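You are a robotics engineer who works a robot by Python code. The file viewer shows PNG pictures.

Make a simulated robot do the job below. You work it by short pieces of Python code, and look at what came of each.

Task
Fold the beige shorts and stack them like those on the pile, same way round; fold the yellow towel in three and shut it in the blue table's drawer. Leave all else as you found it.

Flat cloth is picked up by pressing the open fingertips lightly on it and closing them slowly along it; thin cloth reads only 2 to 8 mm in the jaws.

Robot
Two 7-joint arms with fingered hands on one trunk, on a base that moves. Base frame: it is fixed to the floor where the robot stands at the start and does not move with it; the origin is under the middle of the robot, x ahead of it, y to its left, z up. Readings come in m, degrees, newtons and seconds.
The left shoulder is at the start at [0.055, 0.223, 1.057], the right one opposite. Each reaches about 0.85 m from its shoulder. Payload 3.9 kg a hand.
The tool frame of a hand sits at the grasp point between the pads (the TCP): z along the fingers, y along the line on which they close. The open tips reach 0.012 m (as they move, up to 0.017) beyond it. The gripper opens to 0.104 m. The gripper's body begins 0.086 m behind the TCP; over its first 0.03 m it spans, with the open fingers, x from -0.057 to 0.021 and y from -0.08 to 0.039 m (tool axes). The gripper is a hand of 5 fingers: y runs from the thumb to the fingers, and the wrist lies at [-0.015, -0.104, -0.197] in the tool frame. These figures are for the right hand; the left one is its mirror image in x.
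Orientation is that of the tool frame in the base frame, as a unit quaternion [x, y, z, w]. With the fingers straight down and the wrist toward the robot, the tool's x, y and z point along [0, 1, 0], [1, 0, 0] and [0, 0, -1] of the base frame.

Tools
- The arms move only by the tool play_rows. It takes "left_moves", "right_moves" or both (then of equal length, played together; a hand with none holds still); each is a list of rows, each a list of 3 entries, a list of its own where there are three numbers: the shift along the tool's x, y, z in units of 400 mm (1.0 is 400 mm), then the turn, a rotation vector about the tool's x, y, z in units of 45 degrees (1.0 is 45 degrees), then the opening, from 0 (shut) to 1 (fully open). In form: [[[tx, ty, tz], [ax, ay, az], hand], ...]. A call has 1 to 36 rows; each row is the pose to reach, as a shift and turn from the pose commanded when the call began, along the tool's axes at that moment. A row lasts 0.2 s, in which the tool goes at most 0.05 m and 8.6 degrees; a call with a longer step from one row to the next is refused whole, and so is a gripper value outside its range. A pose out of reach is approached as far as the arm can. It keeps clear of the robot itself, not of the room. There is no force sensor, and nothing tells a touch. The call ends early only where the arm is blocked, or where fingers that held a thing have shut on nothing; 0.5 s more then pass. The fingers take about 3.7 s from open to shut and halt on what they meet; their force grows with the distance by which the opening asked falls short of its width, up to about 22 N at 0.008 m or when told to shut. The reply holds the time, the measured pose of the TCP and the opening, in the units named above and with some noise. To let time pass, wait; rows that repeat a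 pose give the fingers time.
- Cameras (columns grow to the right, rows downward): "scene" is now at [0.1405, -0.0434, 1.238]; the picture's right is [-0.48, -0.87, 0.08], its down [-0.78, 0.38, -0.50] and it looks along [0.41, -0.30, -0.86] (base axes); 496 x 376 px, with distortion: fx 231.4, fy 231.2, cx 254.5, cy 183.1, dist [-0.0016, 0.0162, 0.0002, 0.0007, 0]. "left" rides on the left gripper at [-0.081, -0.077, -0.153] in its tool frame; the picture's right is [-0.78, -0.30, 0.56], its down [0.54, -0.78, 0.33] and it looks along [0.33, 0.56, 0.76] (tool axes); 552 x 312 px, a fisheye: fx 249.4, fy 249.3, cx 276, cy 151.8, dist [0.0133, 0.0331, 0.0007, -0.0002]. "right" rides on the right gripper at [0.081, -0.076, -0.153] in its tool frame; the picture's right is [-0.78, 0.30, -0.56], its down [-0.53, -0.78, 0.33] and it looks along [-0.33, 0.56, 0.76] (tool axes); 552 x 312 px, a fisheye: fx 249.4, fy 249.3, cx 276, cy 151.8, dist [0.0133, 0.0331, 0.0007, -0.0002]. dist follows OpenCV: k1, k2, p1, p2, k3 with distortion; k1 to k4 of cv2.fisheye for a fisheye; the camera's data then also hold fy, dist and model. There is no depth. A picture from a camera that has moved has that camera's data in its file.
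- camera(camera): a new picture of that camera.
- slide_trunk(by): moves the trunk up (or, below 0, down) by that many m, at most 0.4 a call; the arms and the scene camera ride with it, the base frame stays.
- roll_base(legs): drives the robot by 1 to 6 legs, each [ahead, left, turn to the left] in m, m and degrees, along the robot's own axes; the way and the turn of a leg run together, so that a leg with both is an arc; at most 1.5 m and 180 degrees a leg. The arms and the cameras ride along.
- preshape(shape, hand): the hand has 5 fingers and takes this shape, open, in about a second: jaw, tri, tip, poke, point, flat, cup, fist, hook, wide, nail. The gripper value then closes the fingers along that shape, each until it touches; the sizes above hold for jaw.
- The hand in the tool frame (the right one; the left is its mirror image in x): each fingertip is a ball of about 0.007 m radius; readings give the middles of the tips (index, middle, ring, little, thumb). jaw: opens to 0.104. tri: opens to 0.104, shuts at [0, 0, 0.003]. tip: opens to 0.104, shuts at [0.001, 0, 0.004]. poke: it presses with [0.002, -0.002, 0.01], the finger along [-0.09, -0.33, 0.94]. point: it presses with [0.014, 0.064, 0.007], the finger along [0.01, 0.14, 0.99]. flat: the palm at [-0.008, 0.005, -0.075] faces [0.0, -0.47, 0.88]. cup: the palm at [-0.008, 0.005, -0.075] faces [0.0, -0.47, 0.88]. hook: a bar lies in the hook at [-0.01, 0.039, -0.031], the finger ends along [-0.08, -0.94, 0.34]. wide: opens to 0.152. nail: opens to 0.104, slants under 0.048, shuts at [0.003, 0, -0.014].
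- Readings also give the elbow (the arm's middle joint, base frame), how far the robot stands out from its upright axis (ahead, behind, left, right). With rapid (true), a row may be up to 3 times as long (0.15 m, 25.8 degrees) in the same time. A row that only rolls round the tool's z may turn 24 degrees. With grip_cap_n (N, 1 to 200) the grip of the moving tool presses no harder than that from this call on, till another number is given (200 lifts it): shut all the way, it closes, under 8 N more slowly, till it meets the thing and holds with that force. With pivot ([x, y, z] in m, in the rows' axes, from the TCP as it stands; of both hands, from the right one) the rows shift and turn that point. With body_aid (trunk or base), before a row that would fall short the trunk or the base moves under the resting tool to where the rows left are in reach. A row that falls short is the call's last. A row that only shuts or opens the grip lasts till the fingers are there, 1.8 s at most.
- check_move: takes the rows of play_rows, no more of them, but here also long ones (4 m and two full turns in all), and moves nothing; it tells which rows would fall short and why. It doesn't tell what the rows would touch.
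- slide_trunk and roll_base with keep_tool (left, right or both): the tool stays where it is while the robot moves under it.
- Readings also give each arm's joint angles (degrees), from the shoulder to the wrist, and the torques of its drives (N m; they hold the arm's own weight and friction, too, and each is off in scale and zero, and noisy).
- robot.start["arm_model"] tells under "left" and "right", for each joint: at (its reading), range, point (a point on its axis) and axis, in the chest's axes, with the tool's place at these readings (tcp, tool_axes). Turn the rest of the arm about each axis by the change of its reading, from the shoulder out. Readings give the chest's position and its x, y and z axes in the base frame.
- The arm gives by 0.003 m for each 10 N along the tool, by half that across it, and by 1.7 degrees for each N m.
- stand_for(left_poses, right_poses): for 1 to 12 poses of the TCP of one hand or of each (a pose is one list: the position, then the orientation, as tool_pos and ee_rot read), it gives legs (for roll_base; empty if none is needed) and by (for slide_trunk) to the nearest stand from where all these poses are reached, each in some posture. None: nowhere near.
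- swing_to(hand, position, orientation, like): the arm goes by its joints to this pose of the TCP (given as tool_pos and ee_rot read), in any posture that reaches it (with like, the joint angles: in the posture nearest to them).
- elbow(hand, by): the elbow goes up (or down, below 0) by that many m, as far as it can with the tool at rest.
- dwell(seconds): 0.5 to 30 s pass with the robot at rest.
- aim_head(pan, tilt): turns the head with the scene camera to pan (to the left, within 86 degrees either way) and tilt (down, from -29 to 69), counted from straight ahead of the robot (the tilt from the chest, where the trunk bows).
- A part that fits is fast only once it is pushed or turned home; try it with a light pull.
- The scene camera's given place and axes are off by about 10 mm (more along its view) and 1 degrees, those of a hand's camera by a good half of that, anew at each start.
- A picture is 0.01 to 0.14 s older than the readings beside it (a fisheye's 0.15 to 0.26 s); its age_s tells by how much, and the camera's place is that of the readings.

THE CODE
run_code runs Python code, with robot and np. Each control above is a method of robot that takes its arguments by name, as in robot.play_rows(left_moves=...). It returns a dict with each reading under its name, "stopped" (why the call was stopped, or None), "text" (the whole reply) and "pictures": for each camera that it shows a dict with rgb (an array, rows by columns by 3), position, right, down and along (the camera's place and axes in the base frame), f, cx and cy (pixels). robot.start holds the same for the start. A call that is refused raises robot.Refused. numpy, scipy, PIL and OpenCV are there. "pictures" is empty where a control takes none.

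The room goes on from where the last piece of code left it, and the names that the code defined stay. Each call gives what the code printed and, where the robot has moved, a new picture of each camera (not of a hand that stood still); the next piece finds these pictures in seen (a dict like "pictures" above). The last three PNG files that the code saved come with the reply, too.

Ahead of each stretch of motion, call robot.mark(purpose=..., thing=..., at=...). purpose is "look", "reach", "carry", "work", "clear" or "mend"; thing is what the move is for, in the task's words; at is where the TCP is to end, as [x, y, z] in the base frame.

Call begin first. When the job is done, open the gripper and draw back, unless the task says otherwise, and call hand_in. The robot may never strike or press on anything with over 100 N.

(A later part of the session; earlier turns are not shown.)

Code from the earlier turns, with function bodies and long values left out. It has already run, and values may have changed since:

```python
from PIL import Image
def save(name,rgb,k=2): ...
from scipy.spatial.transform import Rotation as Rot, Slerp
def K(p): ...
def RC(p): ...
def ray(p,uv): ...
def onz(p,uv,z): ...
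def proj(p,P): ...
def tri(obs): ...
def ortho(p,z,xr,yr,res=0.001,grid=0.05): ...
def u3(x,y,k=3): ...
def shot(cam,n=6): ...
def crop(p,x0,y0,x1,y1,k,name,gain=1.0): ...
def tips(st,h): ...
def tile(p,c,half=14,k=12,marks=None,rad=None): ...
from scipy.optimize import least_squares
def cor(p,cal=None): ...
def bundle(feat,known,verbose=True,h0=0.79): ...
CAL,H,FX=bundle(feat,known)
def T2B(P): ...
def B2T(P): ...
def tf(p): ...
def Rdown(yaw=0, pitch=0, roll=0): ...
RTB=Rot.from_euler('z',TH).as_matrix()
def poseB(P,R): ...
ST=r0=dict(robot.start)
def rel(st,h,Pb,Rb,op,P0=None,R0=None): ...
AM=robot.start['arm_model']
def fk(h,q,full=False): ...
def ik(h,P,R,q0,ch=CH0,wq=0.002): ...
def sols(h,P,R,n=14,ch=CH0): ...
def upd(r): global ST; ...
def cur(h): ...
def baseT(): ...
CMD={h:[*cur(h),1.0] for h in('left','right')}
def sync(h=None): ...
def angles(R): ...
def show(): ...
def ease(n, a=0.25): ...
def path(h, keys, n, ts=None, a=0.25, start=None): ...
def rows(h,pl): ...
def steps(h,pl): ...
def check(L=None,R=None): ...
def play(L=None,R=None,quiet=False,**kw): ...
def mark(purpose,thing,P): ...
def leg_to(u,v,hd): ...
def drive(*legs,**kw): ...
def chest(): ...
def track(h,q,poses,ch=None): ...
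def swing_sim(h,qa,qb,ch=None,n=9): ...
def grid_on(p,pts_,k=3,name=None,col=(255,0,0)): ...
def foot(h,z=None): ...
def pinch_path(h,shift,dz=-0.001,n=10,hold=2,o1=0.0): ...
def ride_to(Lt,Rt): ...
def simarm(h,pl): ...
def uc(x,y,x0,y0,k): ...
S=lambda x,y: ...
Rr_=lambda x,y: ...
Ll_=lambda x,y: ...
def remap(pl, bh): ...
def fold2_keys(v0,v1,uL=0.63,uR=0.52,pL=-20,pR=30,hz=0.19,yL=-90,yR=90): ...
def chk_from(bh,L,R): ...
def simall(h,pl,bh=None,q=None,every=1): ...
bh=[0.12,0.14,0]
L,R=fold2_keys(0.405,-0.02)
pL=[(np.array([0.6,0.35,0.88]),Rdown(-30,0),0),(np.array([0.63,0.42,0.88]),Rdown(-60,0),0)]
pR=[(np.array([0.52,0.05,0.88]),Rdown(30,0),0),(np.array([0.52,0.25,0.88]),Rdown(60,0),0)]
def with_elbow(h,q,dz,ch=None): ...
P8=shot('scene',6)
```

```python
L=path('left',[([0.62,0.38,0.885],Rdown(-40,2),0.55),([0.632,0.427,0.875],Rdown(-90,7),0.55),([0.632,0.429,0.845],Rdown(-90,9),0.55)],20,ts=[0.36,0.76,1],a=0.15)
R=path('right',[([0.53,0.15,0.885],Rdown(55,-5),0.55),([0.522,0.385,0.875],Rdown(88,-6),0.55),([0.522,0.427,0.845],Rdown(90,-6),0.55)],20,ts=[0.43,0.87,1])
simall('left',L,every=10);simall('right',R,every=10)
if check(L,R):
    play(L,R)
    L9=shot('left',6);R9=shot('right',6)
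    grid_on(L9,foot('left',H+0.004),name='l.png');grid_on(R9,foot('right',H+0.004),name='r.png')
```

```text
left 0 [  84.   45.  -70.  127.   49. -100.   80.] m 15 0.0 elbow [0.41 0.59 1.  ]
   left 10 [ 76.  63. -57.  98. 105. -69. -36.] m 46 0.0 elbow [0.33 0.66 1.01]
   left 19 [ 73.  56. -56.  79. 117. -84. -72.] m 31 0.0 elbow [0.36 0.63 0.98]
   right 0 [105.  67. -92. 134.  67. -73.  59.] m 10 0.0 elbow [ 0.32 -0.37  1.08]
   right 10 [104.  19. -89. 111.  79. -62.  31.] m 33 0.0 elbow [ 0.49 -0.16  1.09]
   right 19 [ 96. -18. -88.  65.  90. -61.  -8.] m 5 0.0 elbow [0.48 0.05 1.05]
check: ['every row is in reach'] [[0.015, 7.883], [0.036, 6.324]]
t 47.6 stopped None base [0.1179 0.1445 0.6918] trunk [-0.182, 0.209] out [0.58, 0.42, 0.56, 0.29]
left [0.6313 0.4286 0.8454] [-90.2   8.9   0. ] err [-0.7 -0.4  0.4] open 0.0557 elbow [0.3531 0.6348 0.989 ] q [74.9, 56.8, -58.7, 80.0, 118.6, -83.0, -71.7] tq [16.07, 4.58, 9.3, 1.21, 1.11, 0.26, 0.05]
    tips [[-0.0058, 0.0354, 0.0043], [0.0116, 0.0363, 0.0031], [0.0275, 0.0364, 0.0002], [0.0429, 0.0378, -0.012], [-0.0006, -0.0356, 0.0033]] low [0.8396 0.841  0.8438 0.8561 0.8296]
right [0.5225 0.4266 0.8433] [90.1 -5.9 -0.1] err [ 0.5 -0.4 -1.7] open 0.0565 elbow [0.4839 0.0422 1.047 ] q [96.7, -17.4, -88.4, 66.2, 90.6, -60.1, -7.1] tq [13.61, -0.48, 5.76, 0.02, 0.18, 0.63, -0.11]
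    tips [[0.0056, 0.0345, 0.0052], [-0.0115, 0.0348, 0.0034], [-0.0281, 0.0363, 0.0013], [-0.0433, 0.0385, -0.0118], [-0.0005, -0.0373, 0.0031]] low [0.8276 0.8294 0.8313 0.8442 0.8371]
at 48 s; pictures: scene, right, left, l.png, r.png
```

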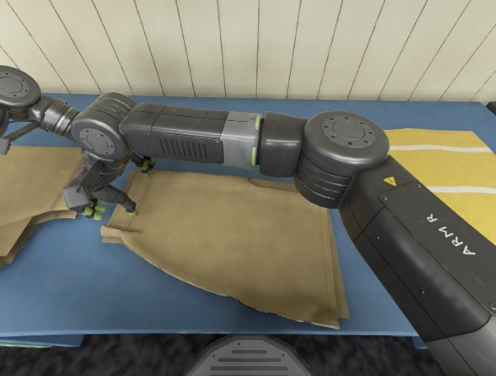

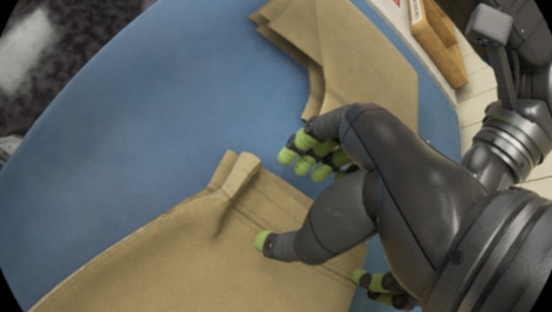

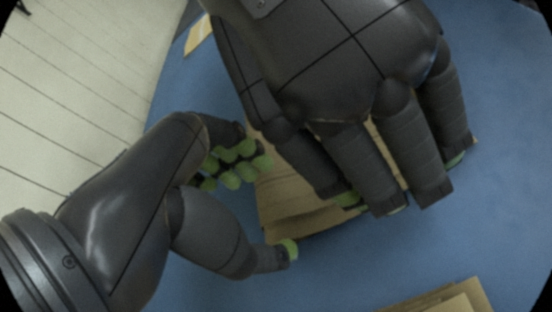

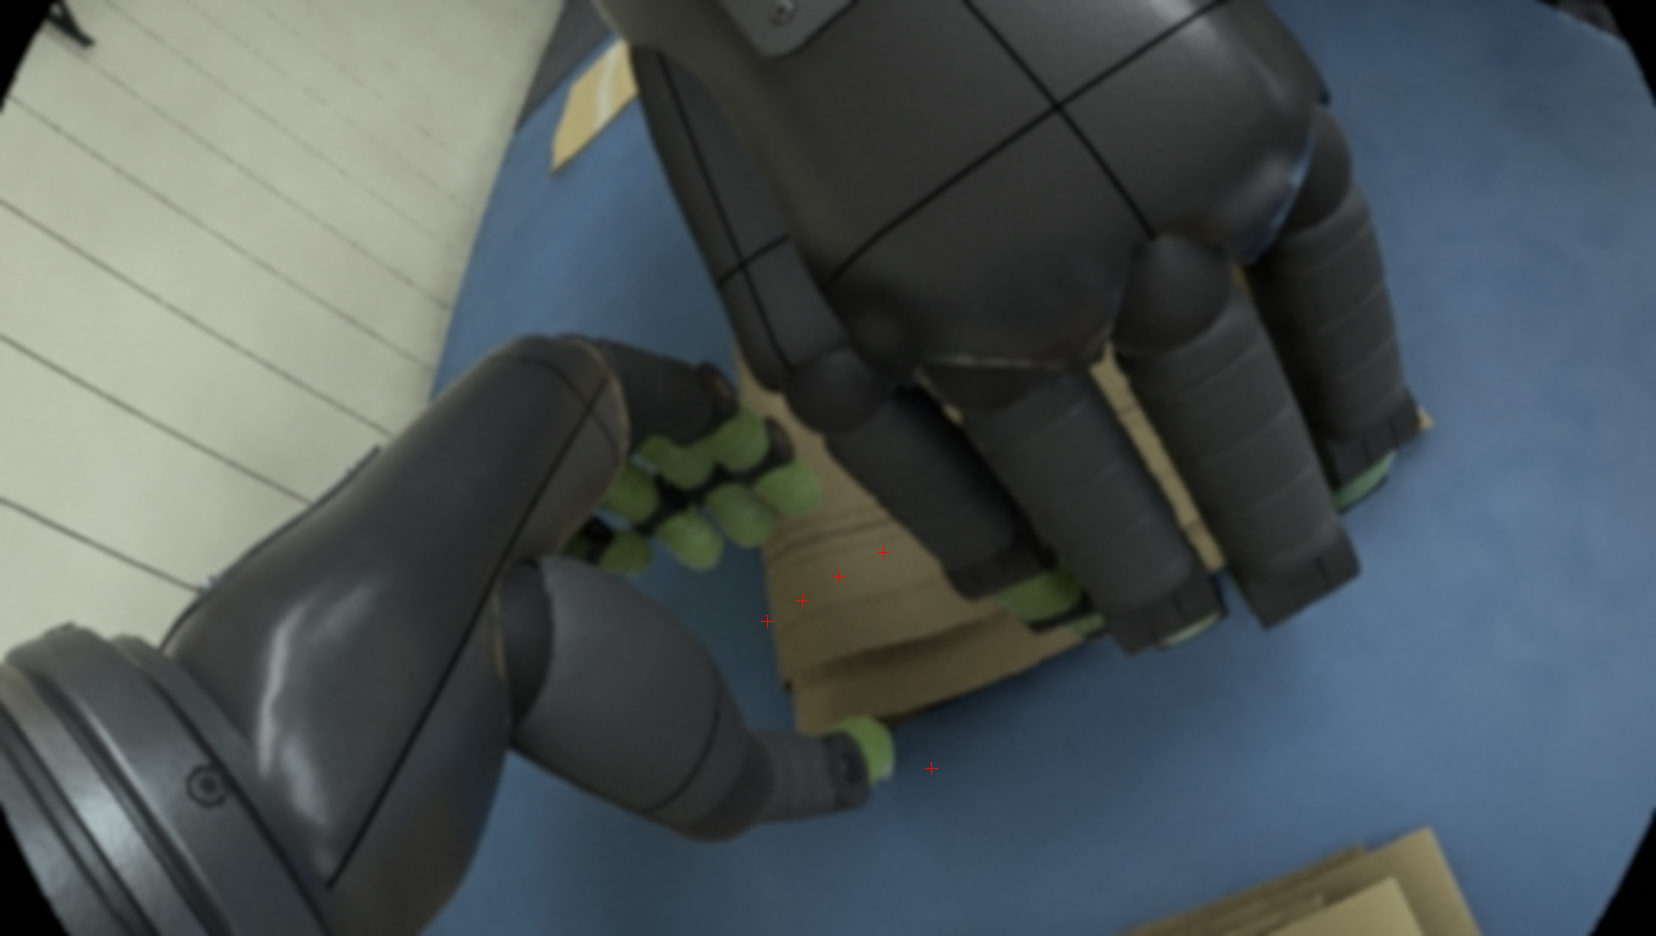

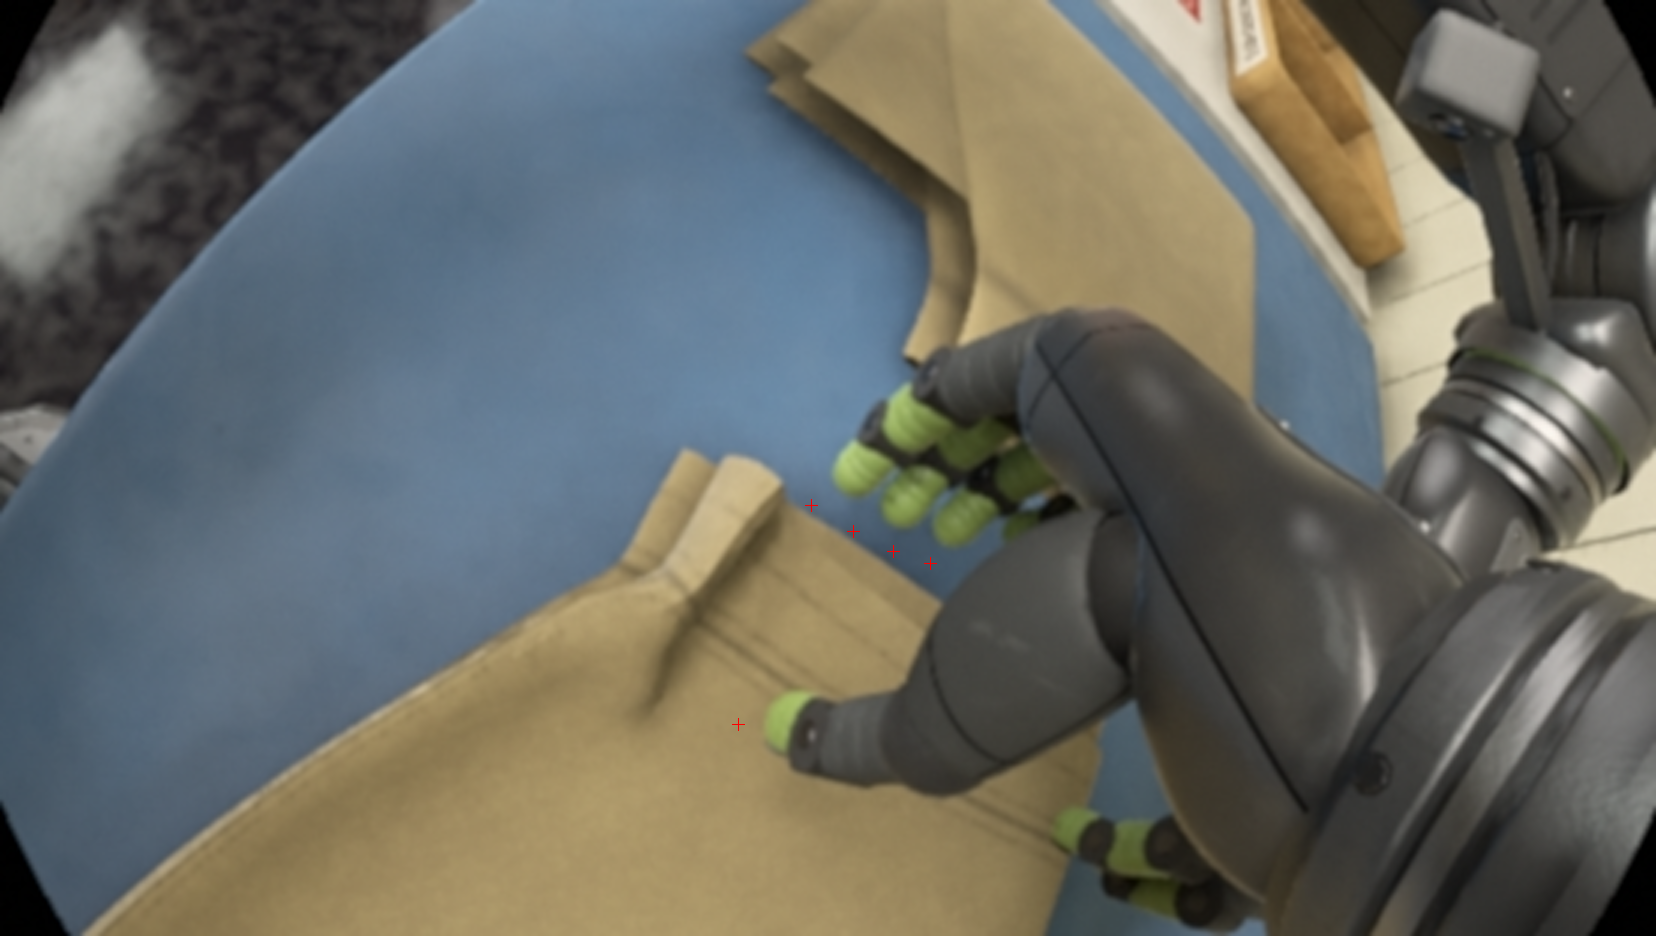

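```python
L=path('left',[([0.630,0.428,0.8145],Rdown(-90,9),0.55)],5)
R=path('right',[([0.521,0.428,0.8135],Rdown(90,-6),0.55)],5)
if check(L,R): play(L,R)
```

```text
check: ['every row is in reach'] [[0.007, 0.0], [0.008, 0.0]]
t 49.2 stopped None base [0.1179 0.1445 0.6918] trunk [-0.182, 0.209] out [0.57, 0.42, 0.56, 0.29]
left [0.6295 0.4274 0.8175] [-90.2   8.7   0.2] err [-0.5 -0.6  3. ] open 0.0557 elbow [0.3506 0.6333 0.979 ] q [71.6, 56.5, -58.8, 79.7, 117.5, -80.7, -74.1] tq [13.85, 3.67, 6.15, 0.71, 0.42, -0.02, -0.03]
    tips [[-0.0058, 0.0354, 0.0043], [0.0116, 0.0363, 0.0031], [0.0275, 0.0364, 0.0002], [0.0429, 0.0378, -0.012], [0.0005, -0.0359, 0.0021]] low [0.8116 0.8129 0.8159 0.8282 0.803 ]
right [0.5213 0.4284 0.8155] [90.  -5.5 -0.1] err [0.3 0.4 2. ] open 0.0562 elbow [0.4812 0.0438 1.03  ] q [93.4, -17.7, -90.1, 65.4, 88.4, -57.9, -7.6] tq [12.0, -0.62, 3.14, 0.32, 0.0, -0.11, -0.17]
    tips [[0.006, 0.0337, 0.0045], [-0.0115, 0.0348, 0.0034], [-0.0281, 0.0363, 0.0013], [-0.0433, 0.0385, -0.0118], [-0.0005, -0.0373, 0.0031]] low [0.8008 0.8018 0.8037 0.8166 0.809 ]
at 49 s; pictures: scene, right, left
```

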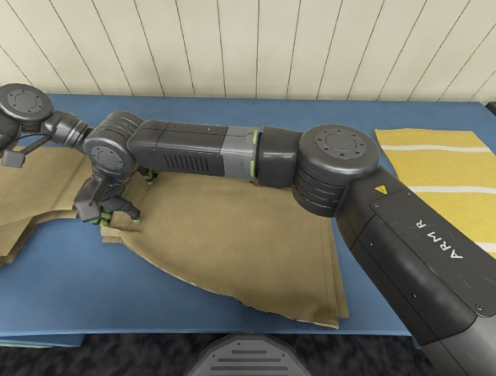

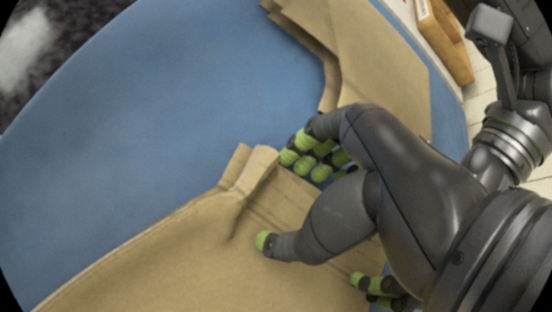

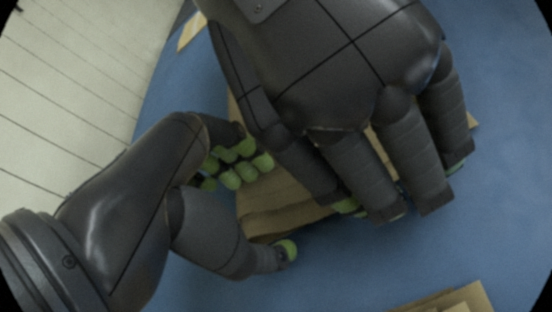

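```python
mark('work','beige shorts',[0.521,0.40,0.813])
def pinch2(h,dv,dz,yaw,p0,p1,n=12,hold=2,du=0):
    P,R,o=CMD[h]; out=[]
    for i in range(1,n+2):
        s=min(1,i/n); so=min(1,max(0,(i-1)/n)); k=min(1,i/2)
        out.append((P+np.array([du*s,dv*s,dz*k]),Rdown(yaw,p0+(p1-p0)*k),o*(1-so)))
    return out+[out[-1]]*hold
L=pinch2('left',-0.022,-0.0015,-90,9,6);R=pinch2('right',-0.027,-0.0015,90,-6,-3)
if check(L,R):
    play(L,R)
    L9=shot('left',6);R9=shot('right',6)
    crop(L9,180,100,480,312,4,'l.png',1.5);crop(R9,150,90,450,312,4,'r.png',1.5)
```

```text
check: ['every row is in reach'] [[0.002, 1.5], [0.002, 1.5]]
t 53.1 stopped None base [0.1179 0.1445 0.6918] trunk [-0.182, 0.209] out [0.57, 0.42, 0.56, 0.28]
left [0.6291 0.4053 0.8152] [-90.3   6.4   0.3] err [-0.9 -0.7  2.2] open 0.0078 elbow [0.3577 0.6286 0.977 ] q [72.3, 55.0, -59.7, 83.2, 114.1, -78.9, -69.4] tq [14.16, 3.83, 7.34, 0.34, -0.03, 0.39, -0.06]
    tips [[-0.0047, 0.0122, 0.0042], [0.0114, 0.0088, 0.003], [0.0274, 0.0074, -0.0003], [0.0425, 0.0091, -0.0125], [-0.0005, -0.0021, -0.0001]] low [0.8054 0.8063 0.8095 0.8219 0.8081]
right [0.521  0.4019 0.814 ] [90.1 -2.9 -0. ] err [0.  0.9 2. ] open 0.0142 elbow [0.4938 0.0049 1.027 ] q [93.3, -10.6, -90.9, 74.8, 87.3, -54.6, -5.1] tq [11.61, -0.07, 3.17, 0.68, 0.27, -0.53, -0.06]
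    tips [[0.0057, 0.0148, 0.0036], [-0.0111, 0.0157, 0.0037], [-0.0274, 0.0129, 0.0006], [-0.043, 0.0131, -0.0117], [0.001, -0.0057, 0.0003]] low [0.8027 0.8025 0.8058 0.818  0.807 ]
at 53 s; pictures: scene, right, left, l.png, r.png
```

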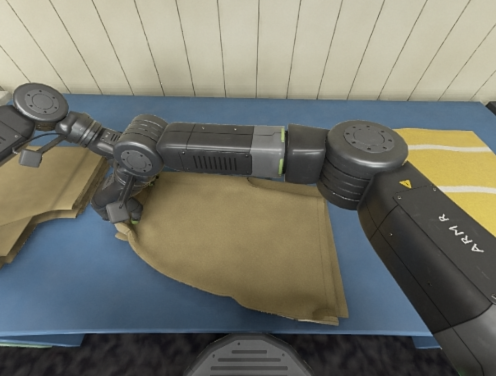

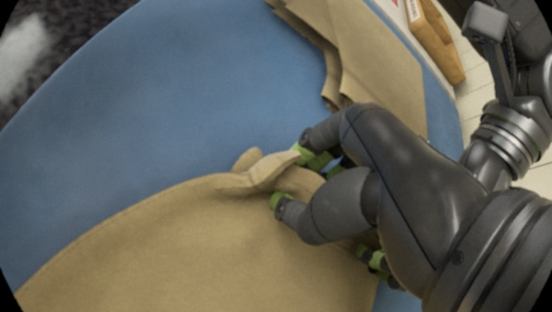

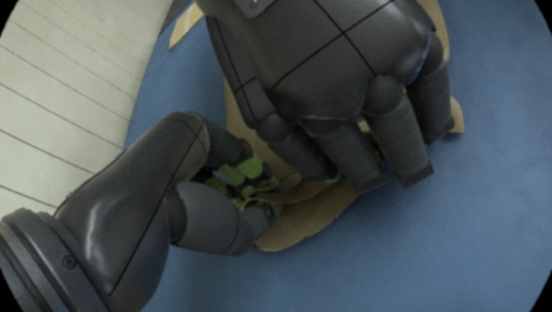

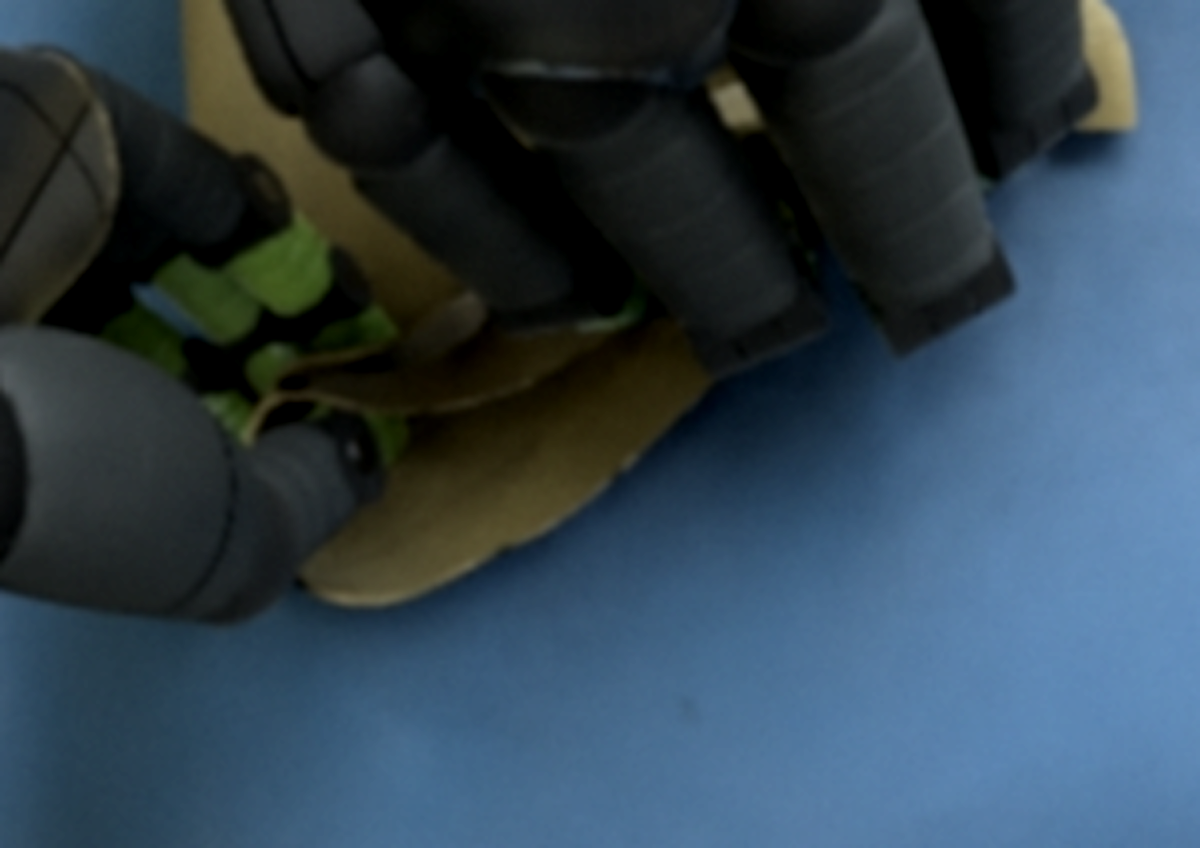

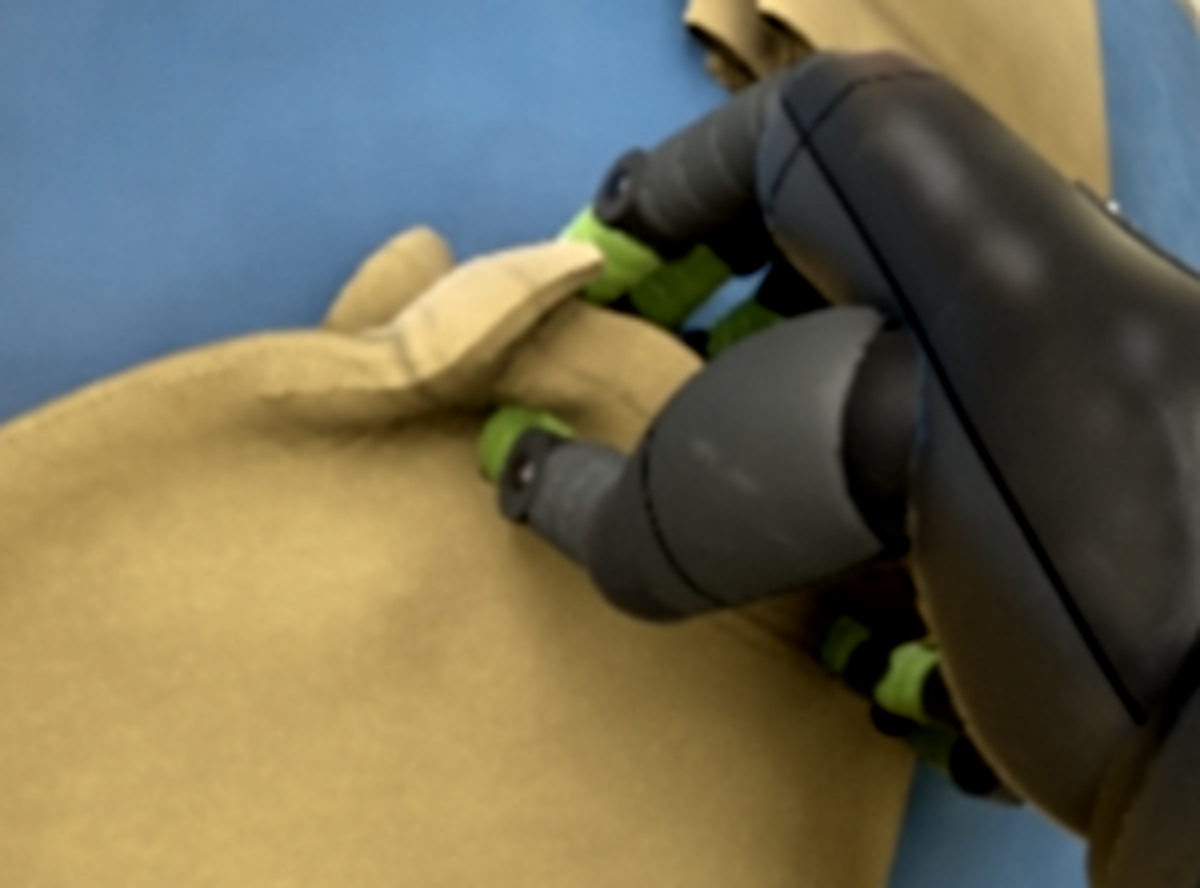

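```python
mark('work','beige shorts',[0.502,-0.022,0.84])
L=path('left',[([0.628,0.385,0.865],Rdown(-90,4),0),([0.625,0.32,0.945],Rdown(-90,0),0),([0.622,0.235,0.98],Rdown(-90,-5),0)],12,a=0.2)
R=path('right',[([0.520,0.383,0.865],Rdown(90,-1),0),([0.517,0.32,0.945],Rdown(90,4),0),([0.513,0.235,0.98],Rdown(90,10),0)],12,a=0.2)
if check(L,R):
    play(L,R)
    save('s.png',shot('scene',3)['rgb'],3);save('l.png',shot('left',3)['rgb'],2);save('r.png',shot('right',3)['rgb'],2)
```

```text
check: ['every row is in reach'] [[0.026, 1.298], [0.026, 1.541]]
t 56.7 stopped None base [0.1179 0.1445 0.6918] trunk [-0.182, 0.209] out [0.57, 0.42, 0.47, 0.4]
left [0.6213 0.2348 0.9803] [-89.9  -4.7   0.2] err [-0.7 -0.2  0.3] open 0.0046 elbow [0.4571 0.5348 1.062 ] q [97.7, 33.2, -64.7, 88.9, 106.1, -87.3, -31.8] tq [19.49, 0.58, 9.12, -0.09, 0.37, 0.52, -0.01]
    tips [[-0.0069, 0.012, 0.0042], [0.0112, 0.0081, 0.0033], [0.027, 0.0054, 0.0001], [0.0414, 0.007, -0.0115], [-0.0021, -0.0021, 0.0003]] low [0.9681 0.9694 0.9728 0.9843 0.9732]
right [0.5133 0.2355 0.9785] [90.   9.8  0.1] err [ 0.3  0.5 -1.5] open 0.0094 elbow [ 0.4845 -0.1909  1.077 ] q [101.1, 24.1, -74.5, 108.3, 100.8, -58.1, -4.7] tq [13.88, 0.13, 6.43, -0.69, 0.25, 0.92, 0.01]
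    tips [[0.0086, 0.014, 0.0043], [-0.011, 0.0141, 0.0045], [-0.0272, 0.0084, -0.0002], [-0.0436, 0.0087, -0.0115], [0.002, -0.0048, 0.0014]] low [0.9697 0.9694 0.9731 0.9842 0.9693]
at 57 s; pictures: scene, right, left, s.png, l.png, r.png
```

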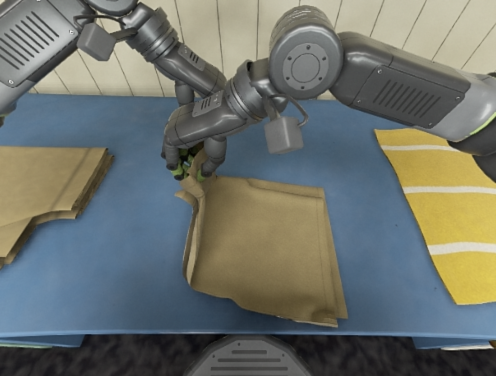

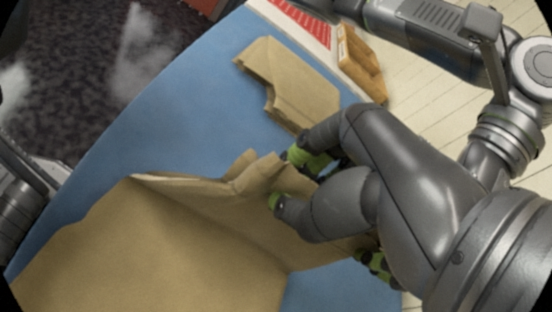

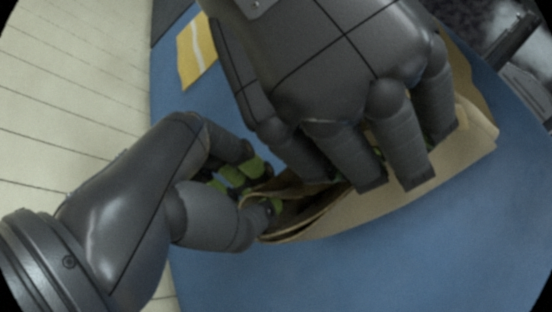

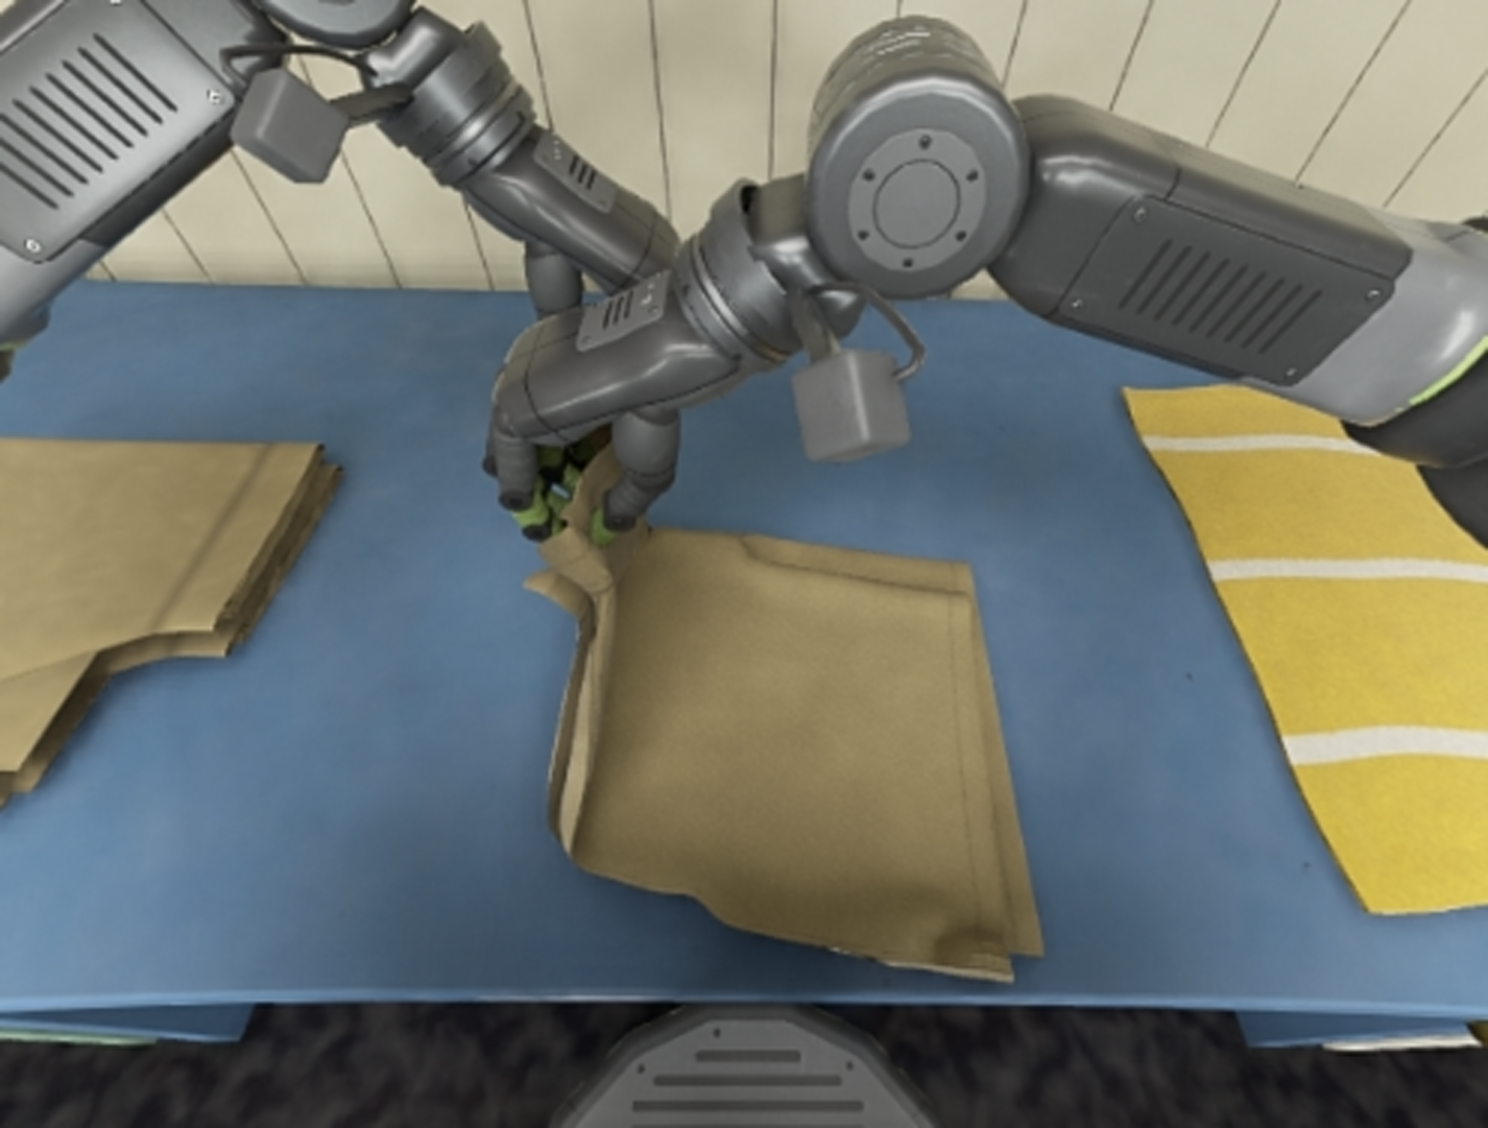

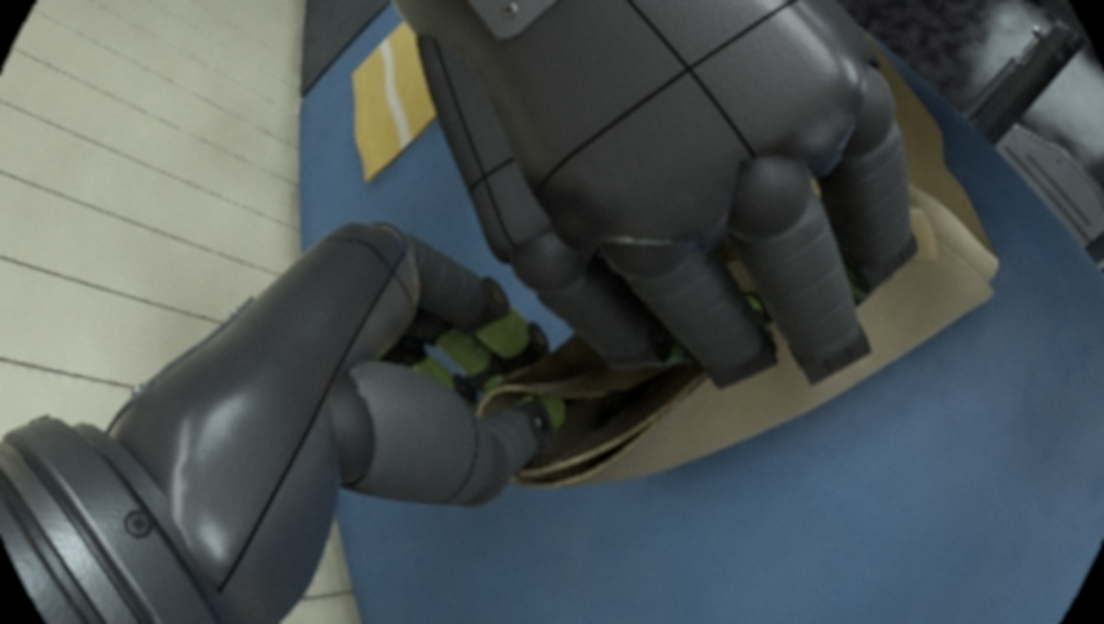

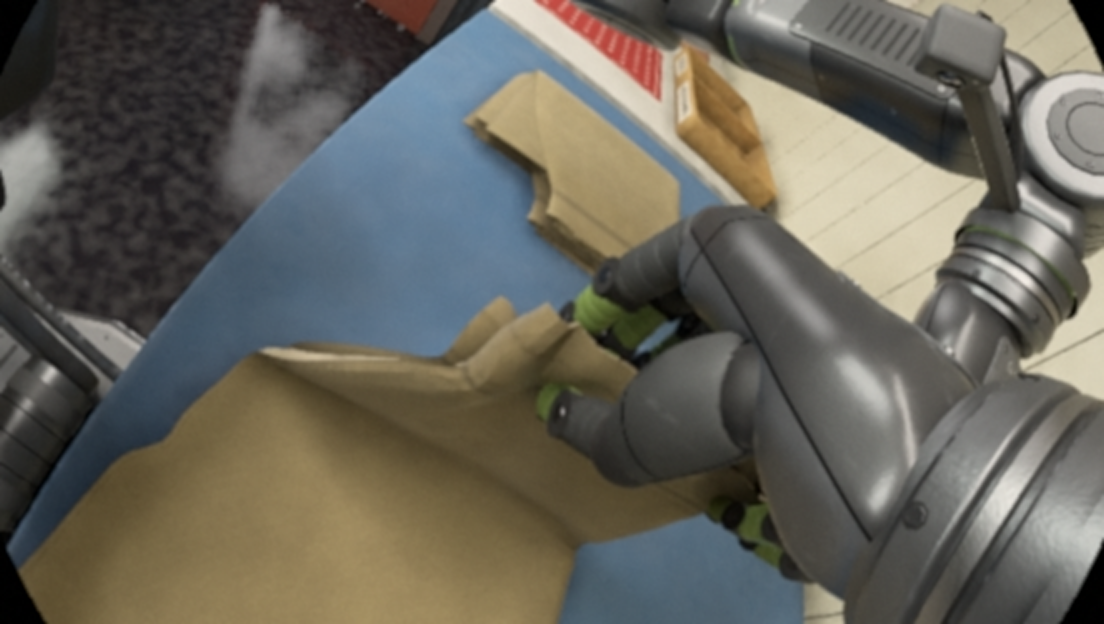

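```python
L=path('left',[([0.619,0.14,0.975],Rdown(-90,-10),0),([0.615,0.04,0.925],Rdown(-90,-16),0),([0.612,-0.008,0.865],Rdown(-90,-20),0),([0.611,-0.026,0.834],Rdown(-90,-22),0)],14,a=0.2)
R=path('right',[([0.510,0.14,0.975],Rdown(90,16),0),([0.506,0.04,0.925],Rdown(90,23),0),([0.503,-0.008,0.865],Rdown(90,28),0),([0.502,-0.026,0.834],Rdown(90,30),0)],14,a=0.2)
simall('left',L,every=20);simall('right',R,every=20)
if check(L,R):
    play(L,R)
    P10=shot('scene',4);save('s.png',P10['rgb'],3);save('l.png',shot('left',3)['rgb'],2);save('r.png',shot('right',3)['rgb'],2)
```

```text
left 0 [ 98.  31. -66.  88. 105. -87. -31.] m 28 0.0 elbow [0.46 0.53 1.06]
   left 13 [ 96. -16. -85.  51.  90. -79. -24.] m 7 0.0 elbow [0.49 0.27 1.04]
   right 0 [100.  26. -74. 110. 102. -58.  -6.] m 34 0.0 elbow [ 0.48 -0.2   1.07]
   right 13 [ 56.  73. -60. 113. 141. -53. -80.] m 23 0.0 elbow [ 0.27 -0.38  0.99]
check: ['every row is in reach'] [[0.028, 1.431], [0.028, 1.727]]
t 60.7 stopped None base [0.1179 0.1445 0.6918] trunk [-0.182, 0.209] out [0.55, 0.42, 0.29, 0.61]
left [ 0.6104 -0.0263  0.8342] [-89.8 -21.8   0.1] err [-0.6 -0.3  0.2] open 0.0046 elbow [0.4876 0.2712 1.06  ] q [99.2, -14.3, -90.7, 53.4, 96.5, -75.4, -23.5] tq [20.64, 0.48, 7.85, -0.06, 0.16, 0.28, -0.02]
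    tips [[-0.0069, 0.012, 0.0042], [0.0112, 0.0081, 0.0033], [0.027, 0.0054, 0.0001], [0.0414, 0.007, -0.0115], [-0.0021, -0.0021, 0.0003]] low [0.8188 0.8211 0.8251 0.8353 0.8277]
right [ 0.502  -0.0264  0.8331] [90.  29.7  0.2] err [ 0.  -0.4 -0.9] open 0.0093 elbow [ 0.2691 -0.3855  0.99  ] q [56.3, 73.1, -60.1, 113.7, 139.6, -52.5, -78.6] tq [8.29, 7.13, 5.38, 1.91, 0.85, 0.16, 0.01]
    tips [[0.0051, 0.0144, 0.0035], [-0.011, 0.0141, 0.0045], [-0.0273, 0.0079, 0.0004], [-0.0436, 0.0087, -0.0115], [0.0005, -0.005, 0.0019]] low [0.8302 0.8291 0.8296 0.8402 0.822 ]
at 61 s; pictures: scene, right, left, s.png, l.png, r.png
```

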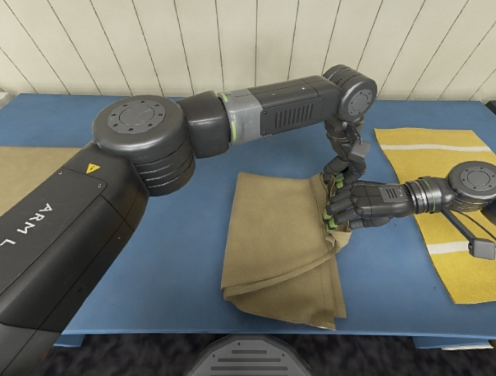

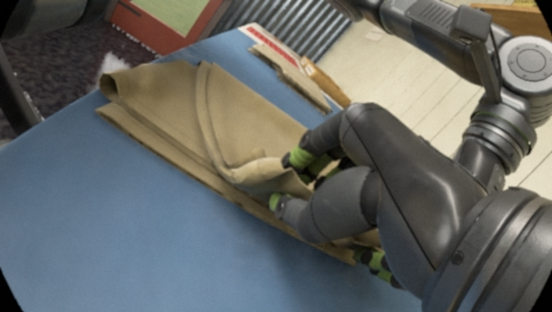

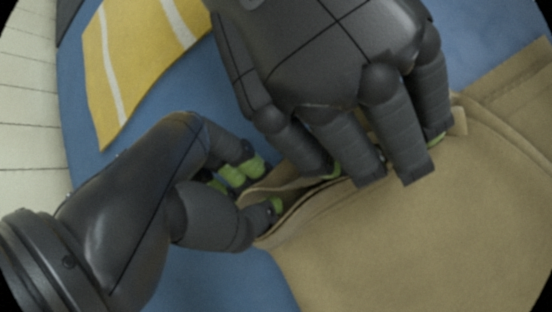

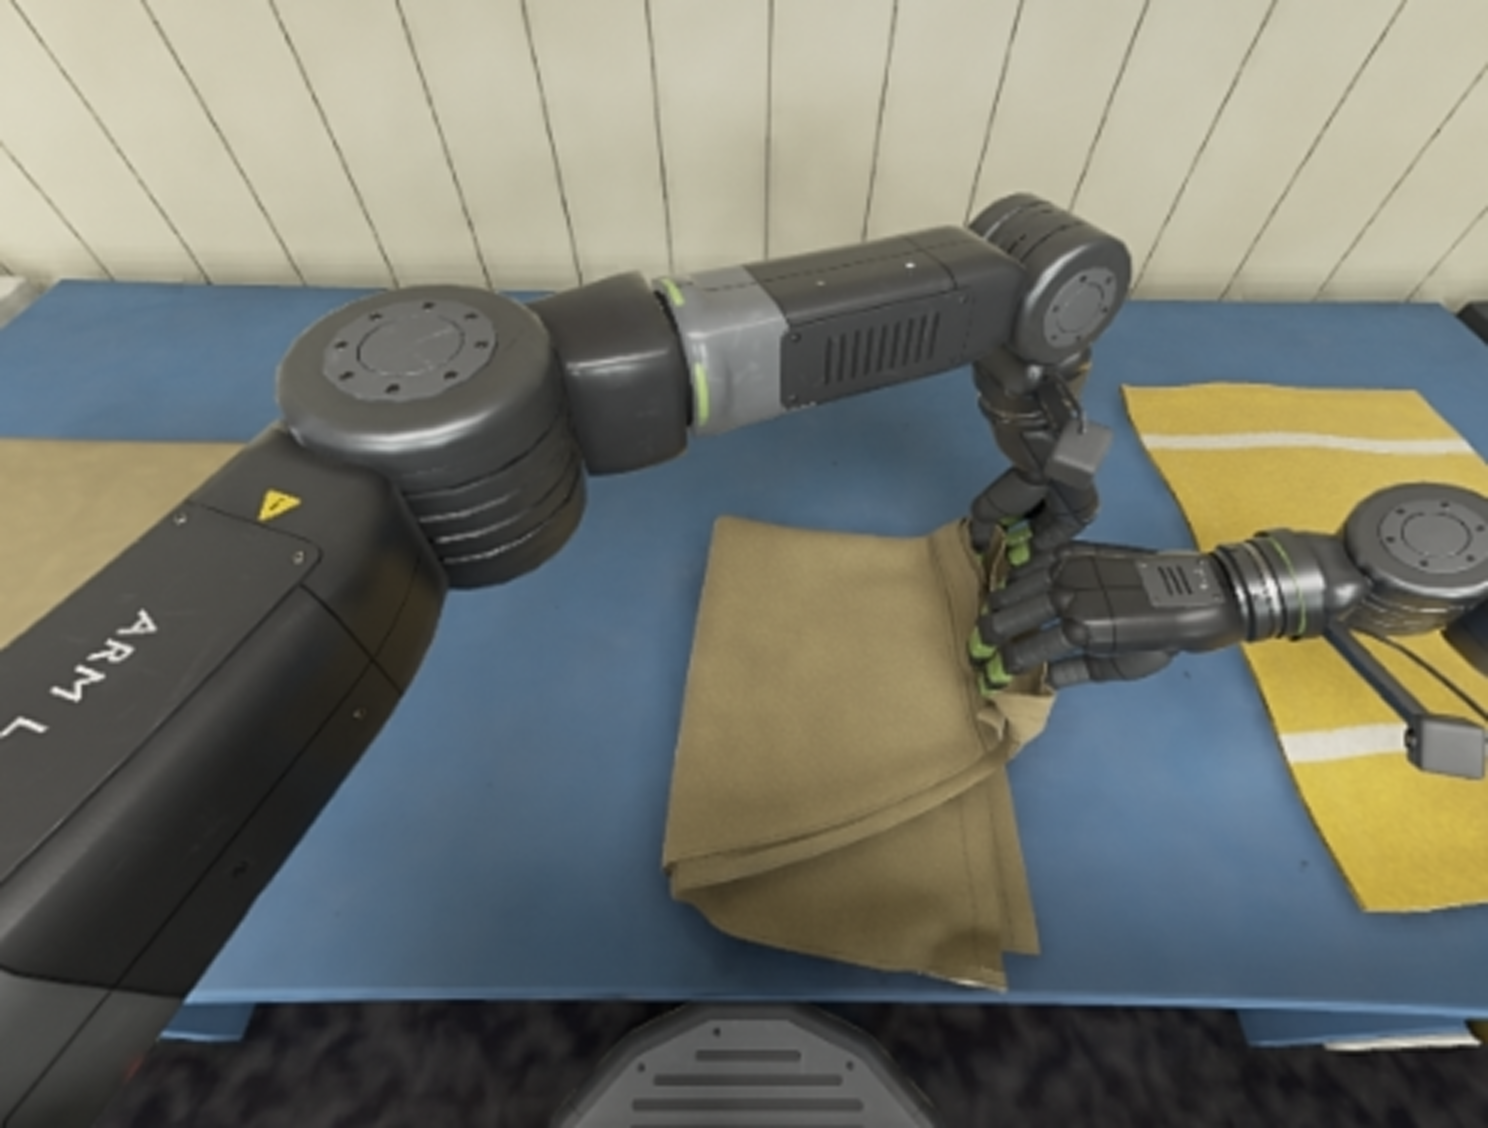

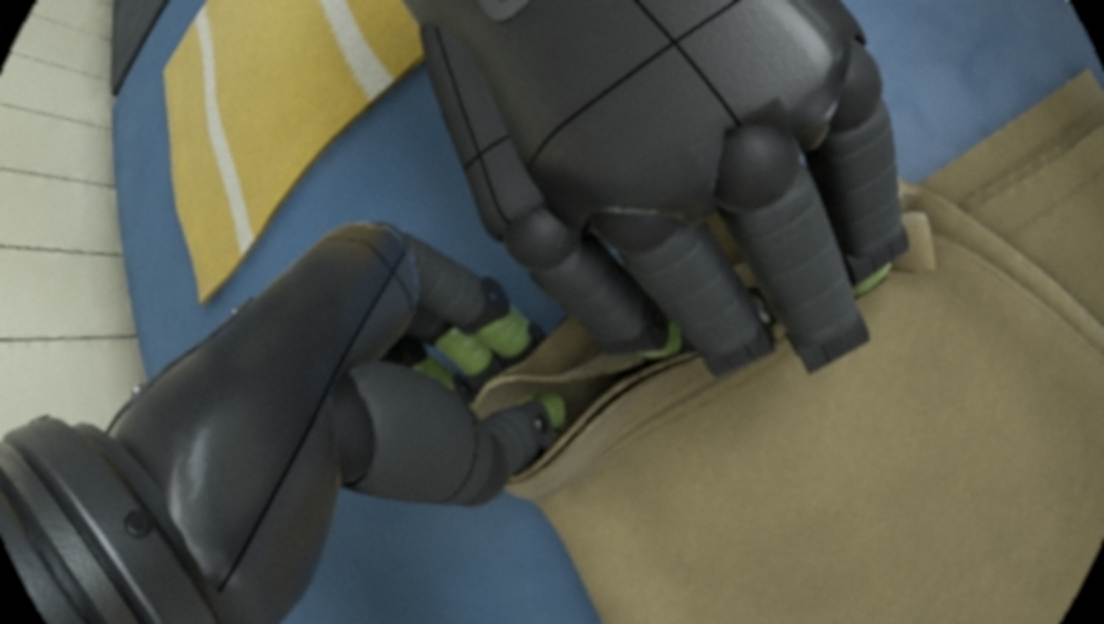

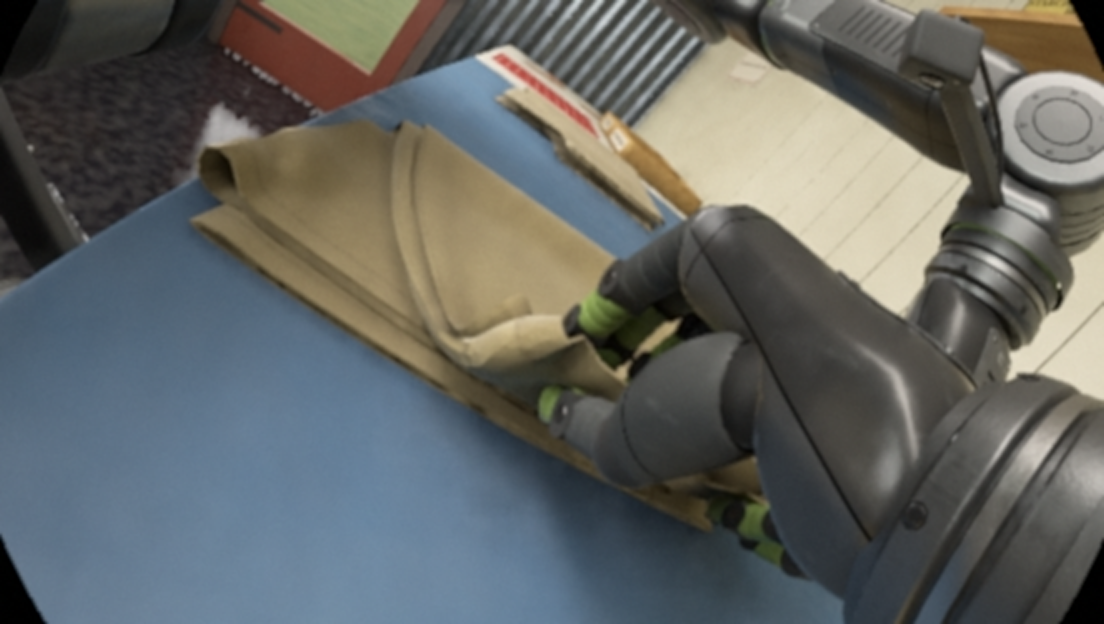

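```python
mark('clear','beige shorts',[0.502,-0.115,0.89])
L=path('left',[([0.611,-0.040,0.834],Rdown(-90,-16),0.2),([0.611,-0.065,0.836],Rdown(-90,-8),0.33),([0.611,-0.10,0.842],Rdown(-90,-3),0.45),([0.611,-0.115,0.855],Rdown(-90,0),0.5),([0.611,-0.11,0.895],Rdown(-90,0),0.55)],17,ts=[0.28,0.48,0.70,0.82,1],a=0.1)
R=path('right',[([0.502,-0.032,0.835],Rdown(90,22),0.25),([0.502,-0.055,0.833],Rdown(90,10),0.36),([0.502,-0.10,0.830],Rdown(90,3),0.45),([0.502,-0.125,0.84],Rdown(90,2),0.5),([0.502,-0.12,0.895],Rdown(90,2),0.55)],17,ts=[0.28,0.48,0.70,0.82,1],a=0.1)
simall('left',L,every=8);simall('right',R,every=8)
if check(L,R):
    play(L,R)
    P11=shot('scene',6);L11=shot('left',4);R11=shot('right',4);save('s.png',P11['rgb'],3);save('l.png',L11['rgb'],2);save('r.png',R11['rgb'],3)
```

```text
left 0 [ 99. -15. -91.  52.  97. -75. -24.] m 8 0.0 elbow [0.49 0.27 1.06]
   left 8 [ 95. -13. -86.  55.  97. -64. -26.] m 10 0.0 elbow [0.49 0.28 1.04]
   left 16 [ 98. -16. -81.  51.  99. -63. -27.] m 7 0.0 elbow [0.48 0.26 1.06]
   right 0 [ 57.  73. -60. 114. 139. -53. -78.] m 25 0.0 elbow [ 0.27 -0.39  0.99]
   right 8 [ 68.  73. -64. 118. 117. -62. -56.] m 26 0.0 elbow [ 0.28 -0.39  1.01]
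   right 16 [ 77.  77. -59. 115. 121. -77. -54.] m 29 0.0 elbow [ 0.27 -0.39  1.03]
check: ['every row is in reach'] [[0.015, 2.536], [0.022, 3.804]]
t 64.6 stopped None base [0.1179 0.1445 0.6918] trunk [-0.182, 0.209] out [0.55, 0.42, 0.29, 0.61]
left [ 0.6107 -0.1107  0.8953] [-89.9   0.1   0.2] err [-0.3 -0.7  0.3] open 0.057 elbow [0.4855 0.2666 1.069 ] q [100.4, -15.2, -84.4, 52.1, 103.4, -60.8, -26.6] tq [20.63, 0.54, 7.98, 0.1, 0.42, 0.46, 0.05]
    tips [[-0.0059, 0.0353, 0.0034], [0.0111, 0.035, 0.0037], [0.0281, 0.0365, 0.0001], [0.0424, 0.0388, -0.0122], [0.0, -0.0362, 0.0022]] low [0.885  0.8847 0.8884 0.9008 0.886 ]
right [ 0.5021 -0.1203  0.895 ] [89.8  1.9  0.1] err [ 0.1 -0.3  0. ] open 0.0562 elbow [ 0.2666 -0.3921  1.033 ] q [75.3, 77.0, -57.1, 115.4, 120.2, -77.1, -53.2] tq [7.8, 4.59, 5.48, -0.09, 0.74, 0.43, -0.08]
    tips [[0.0056, 0.0356, 0.0042], [-0.011, 0.0358, 0.0044], [-0.0279, 0.0359, -0.0003], [-0.0424, 0.0379, -0.0121], [0.0006, -0.0364, 0.0038]] low [0.885  0.8847 0.8894 0.9012 0.883 ]
at 65 s; pictures: scene, right, left, s.png, l.png, r.png
```

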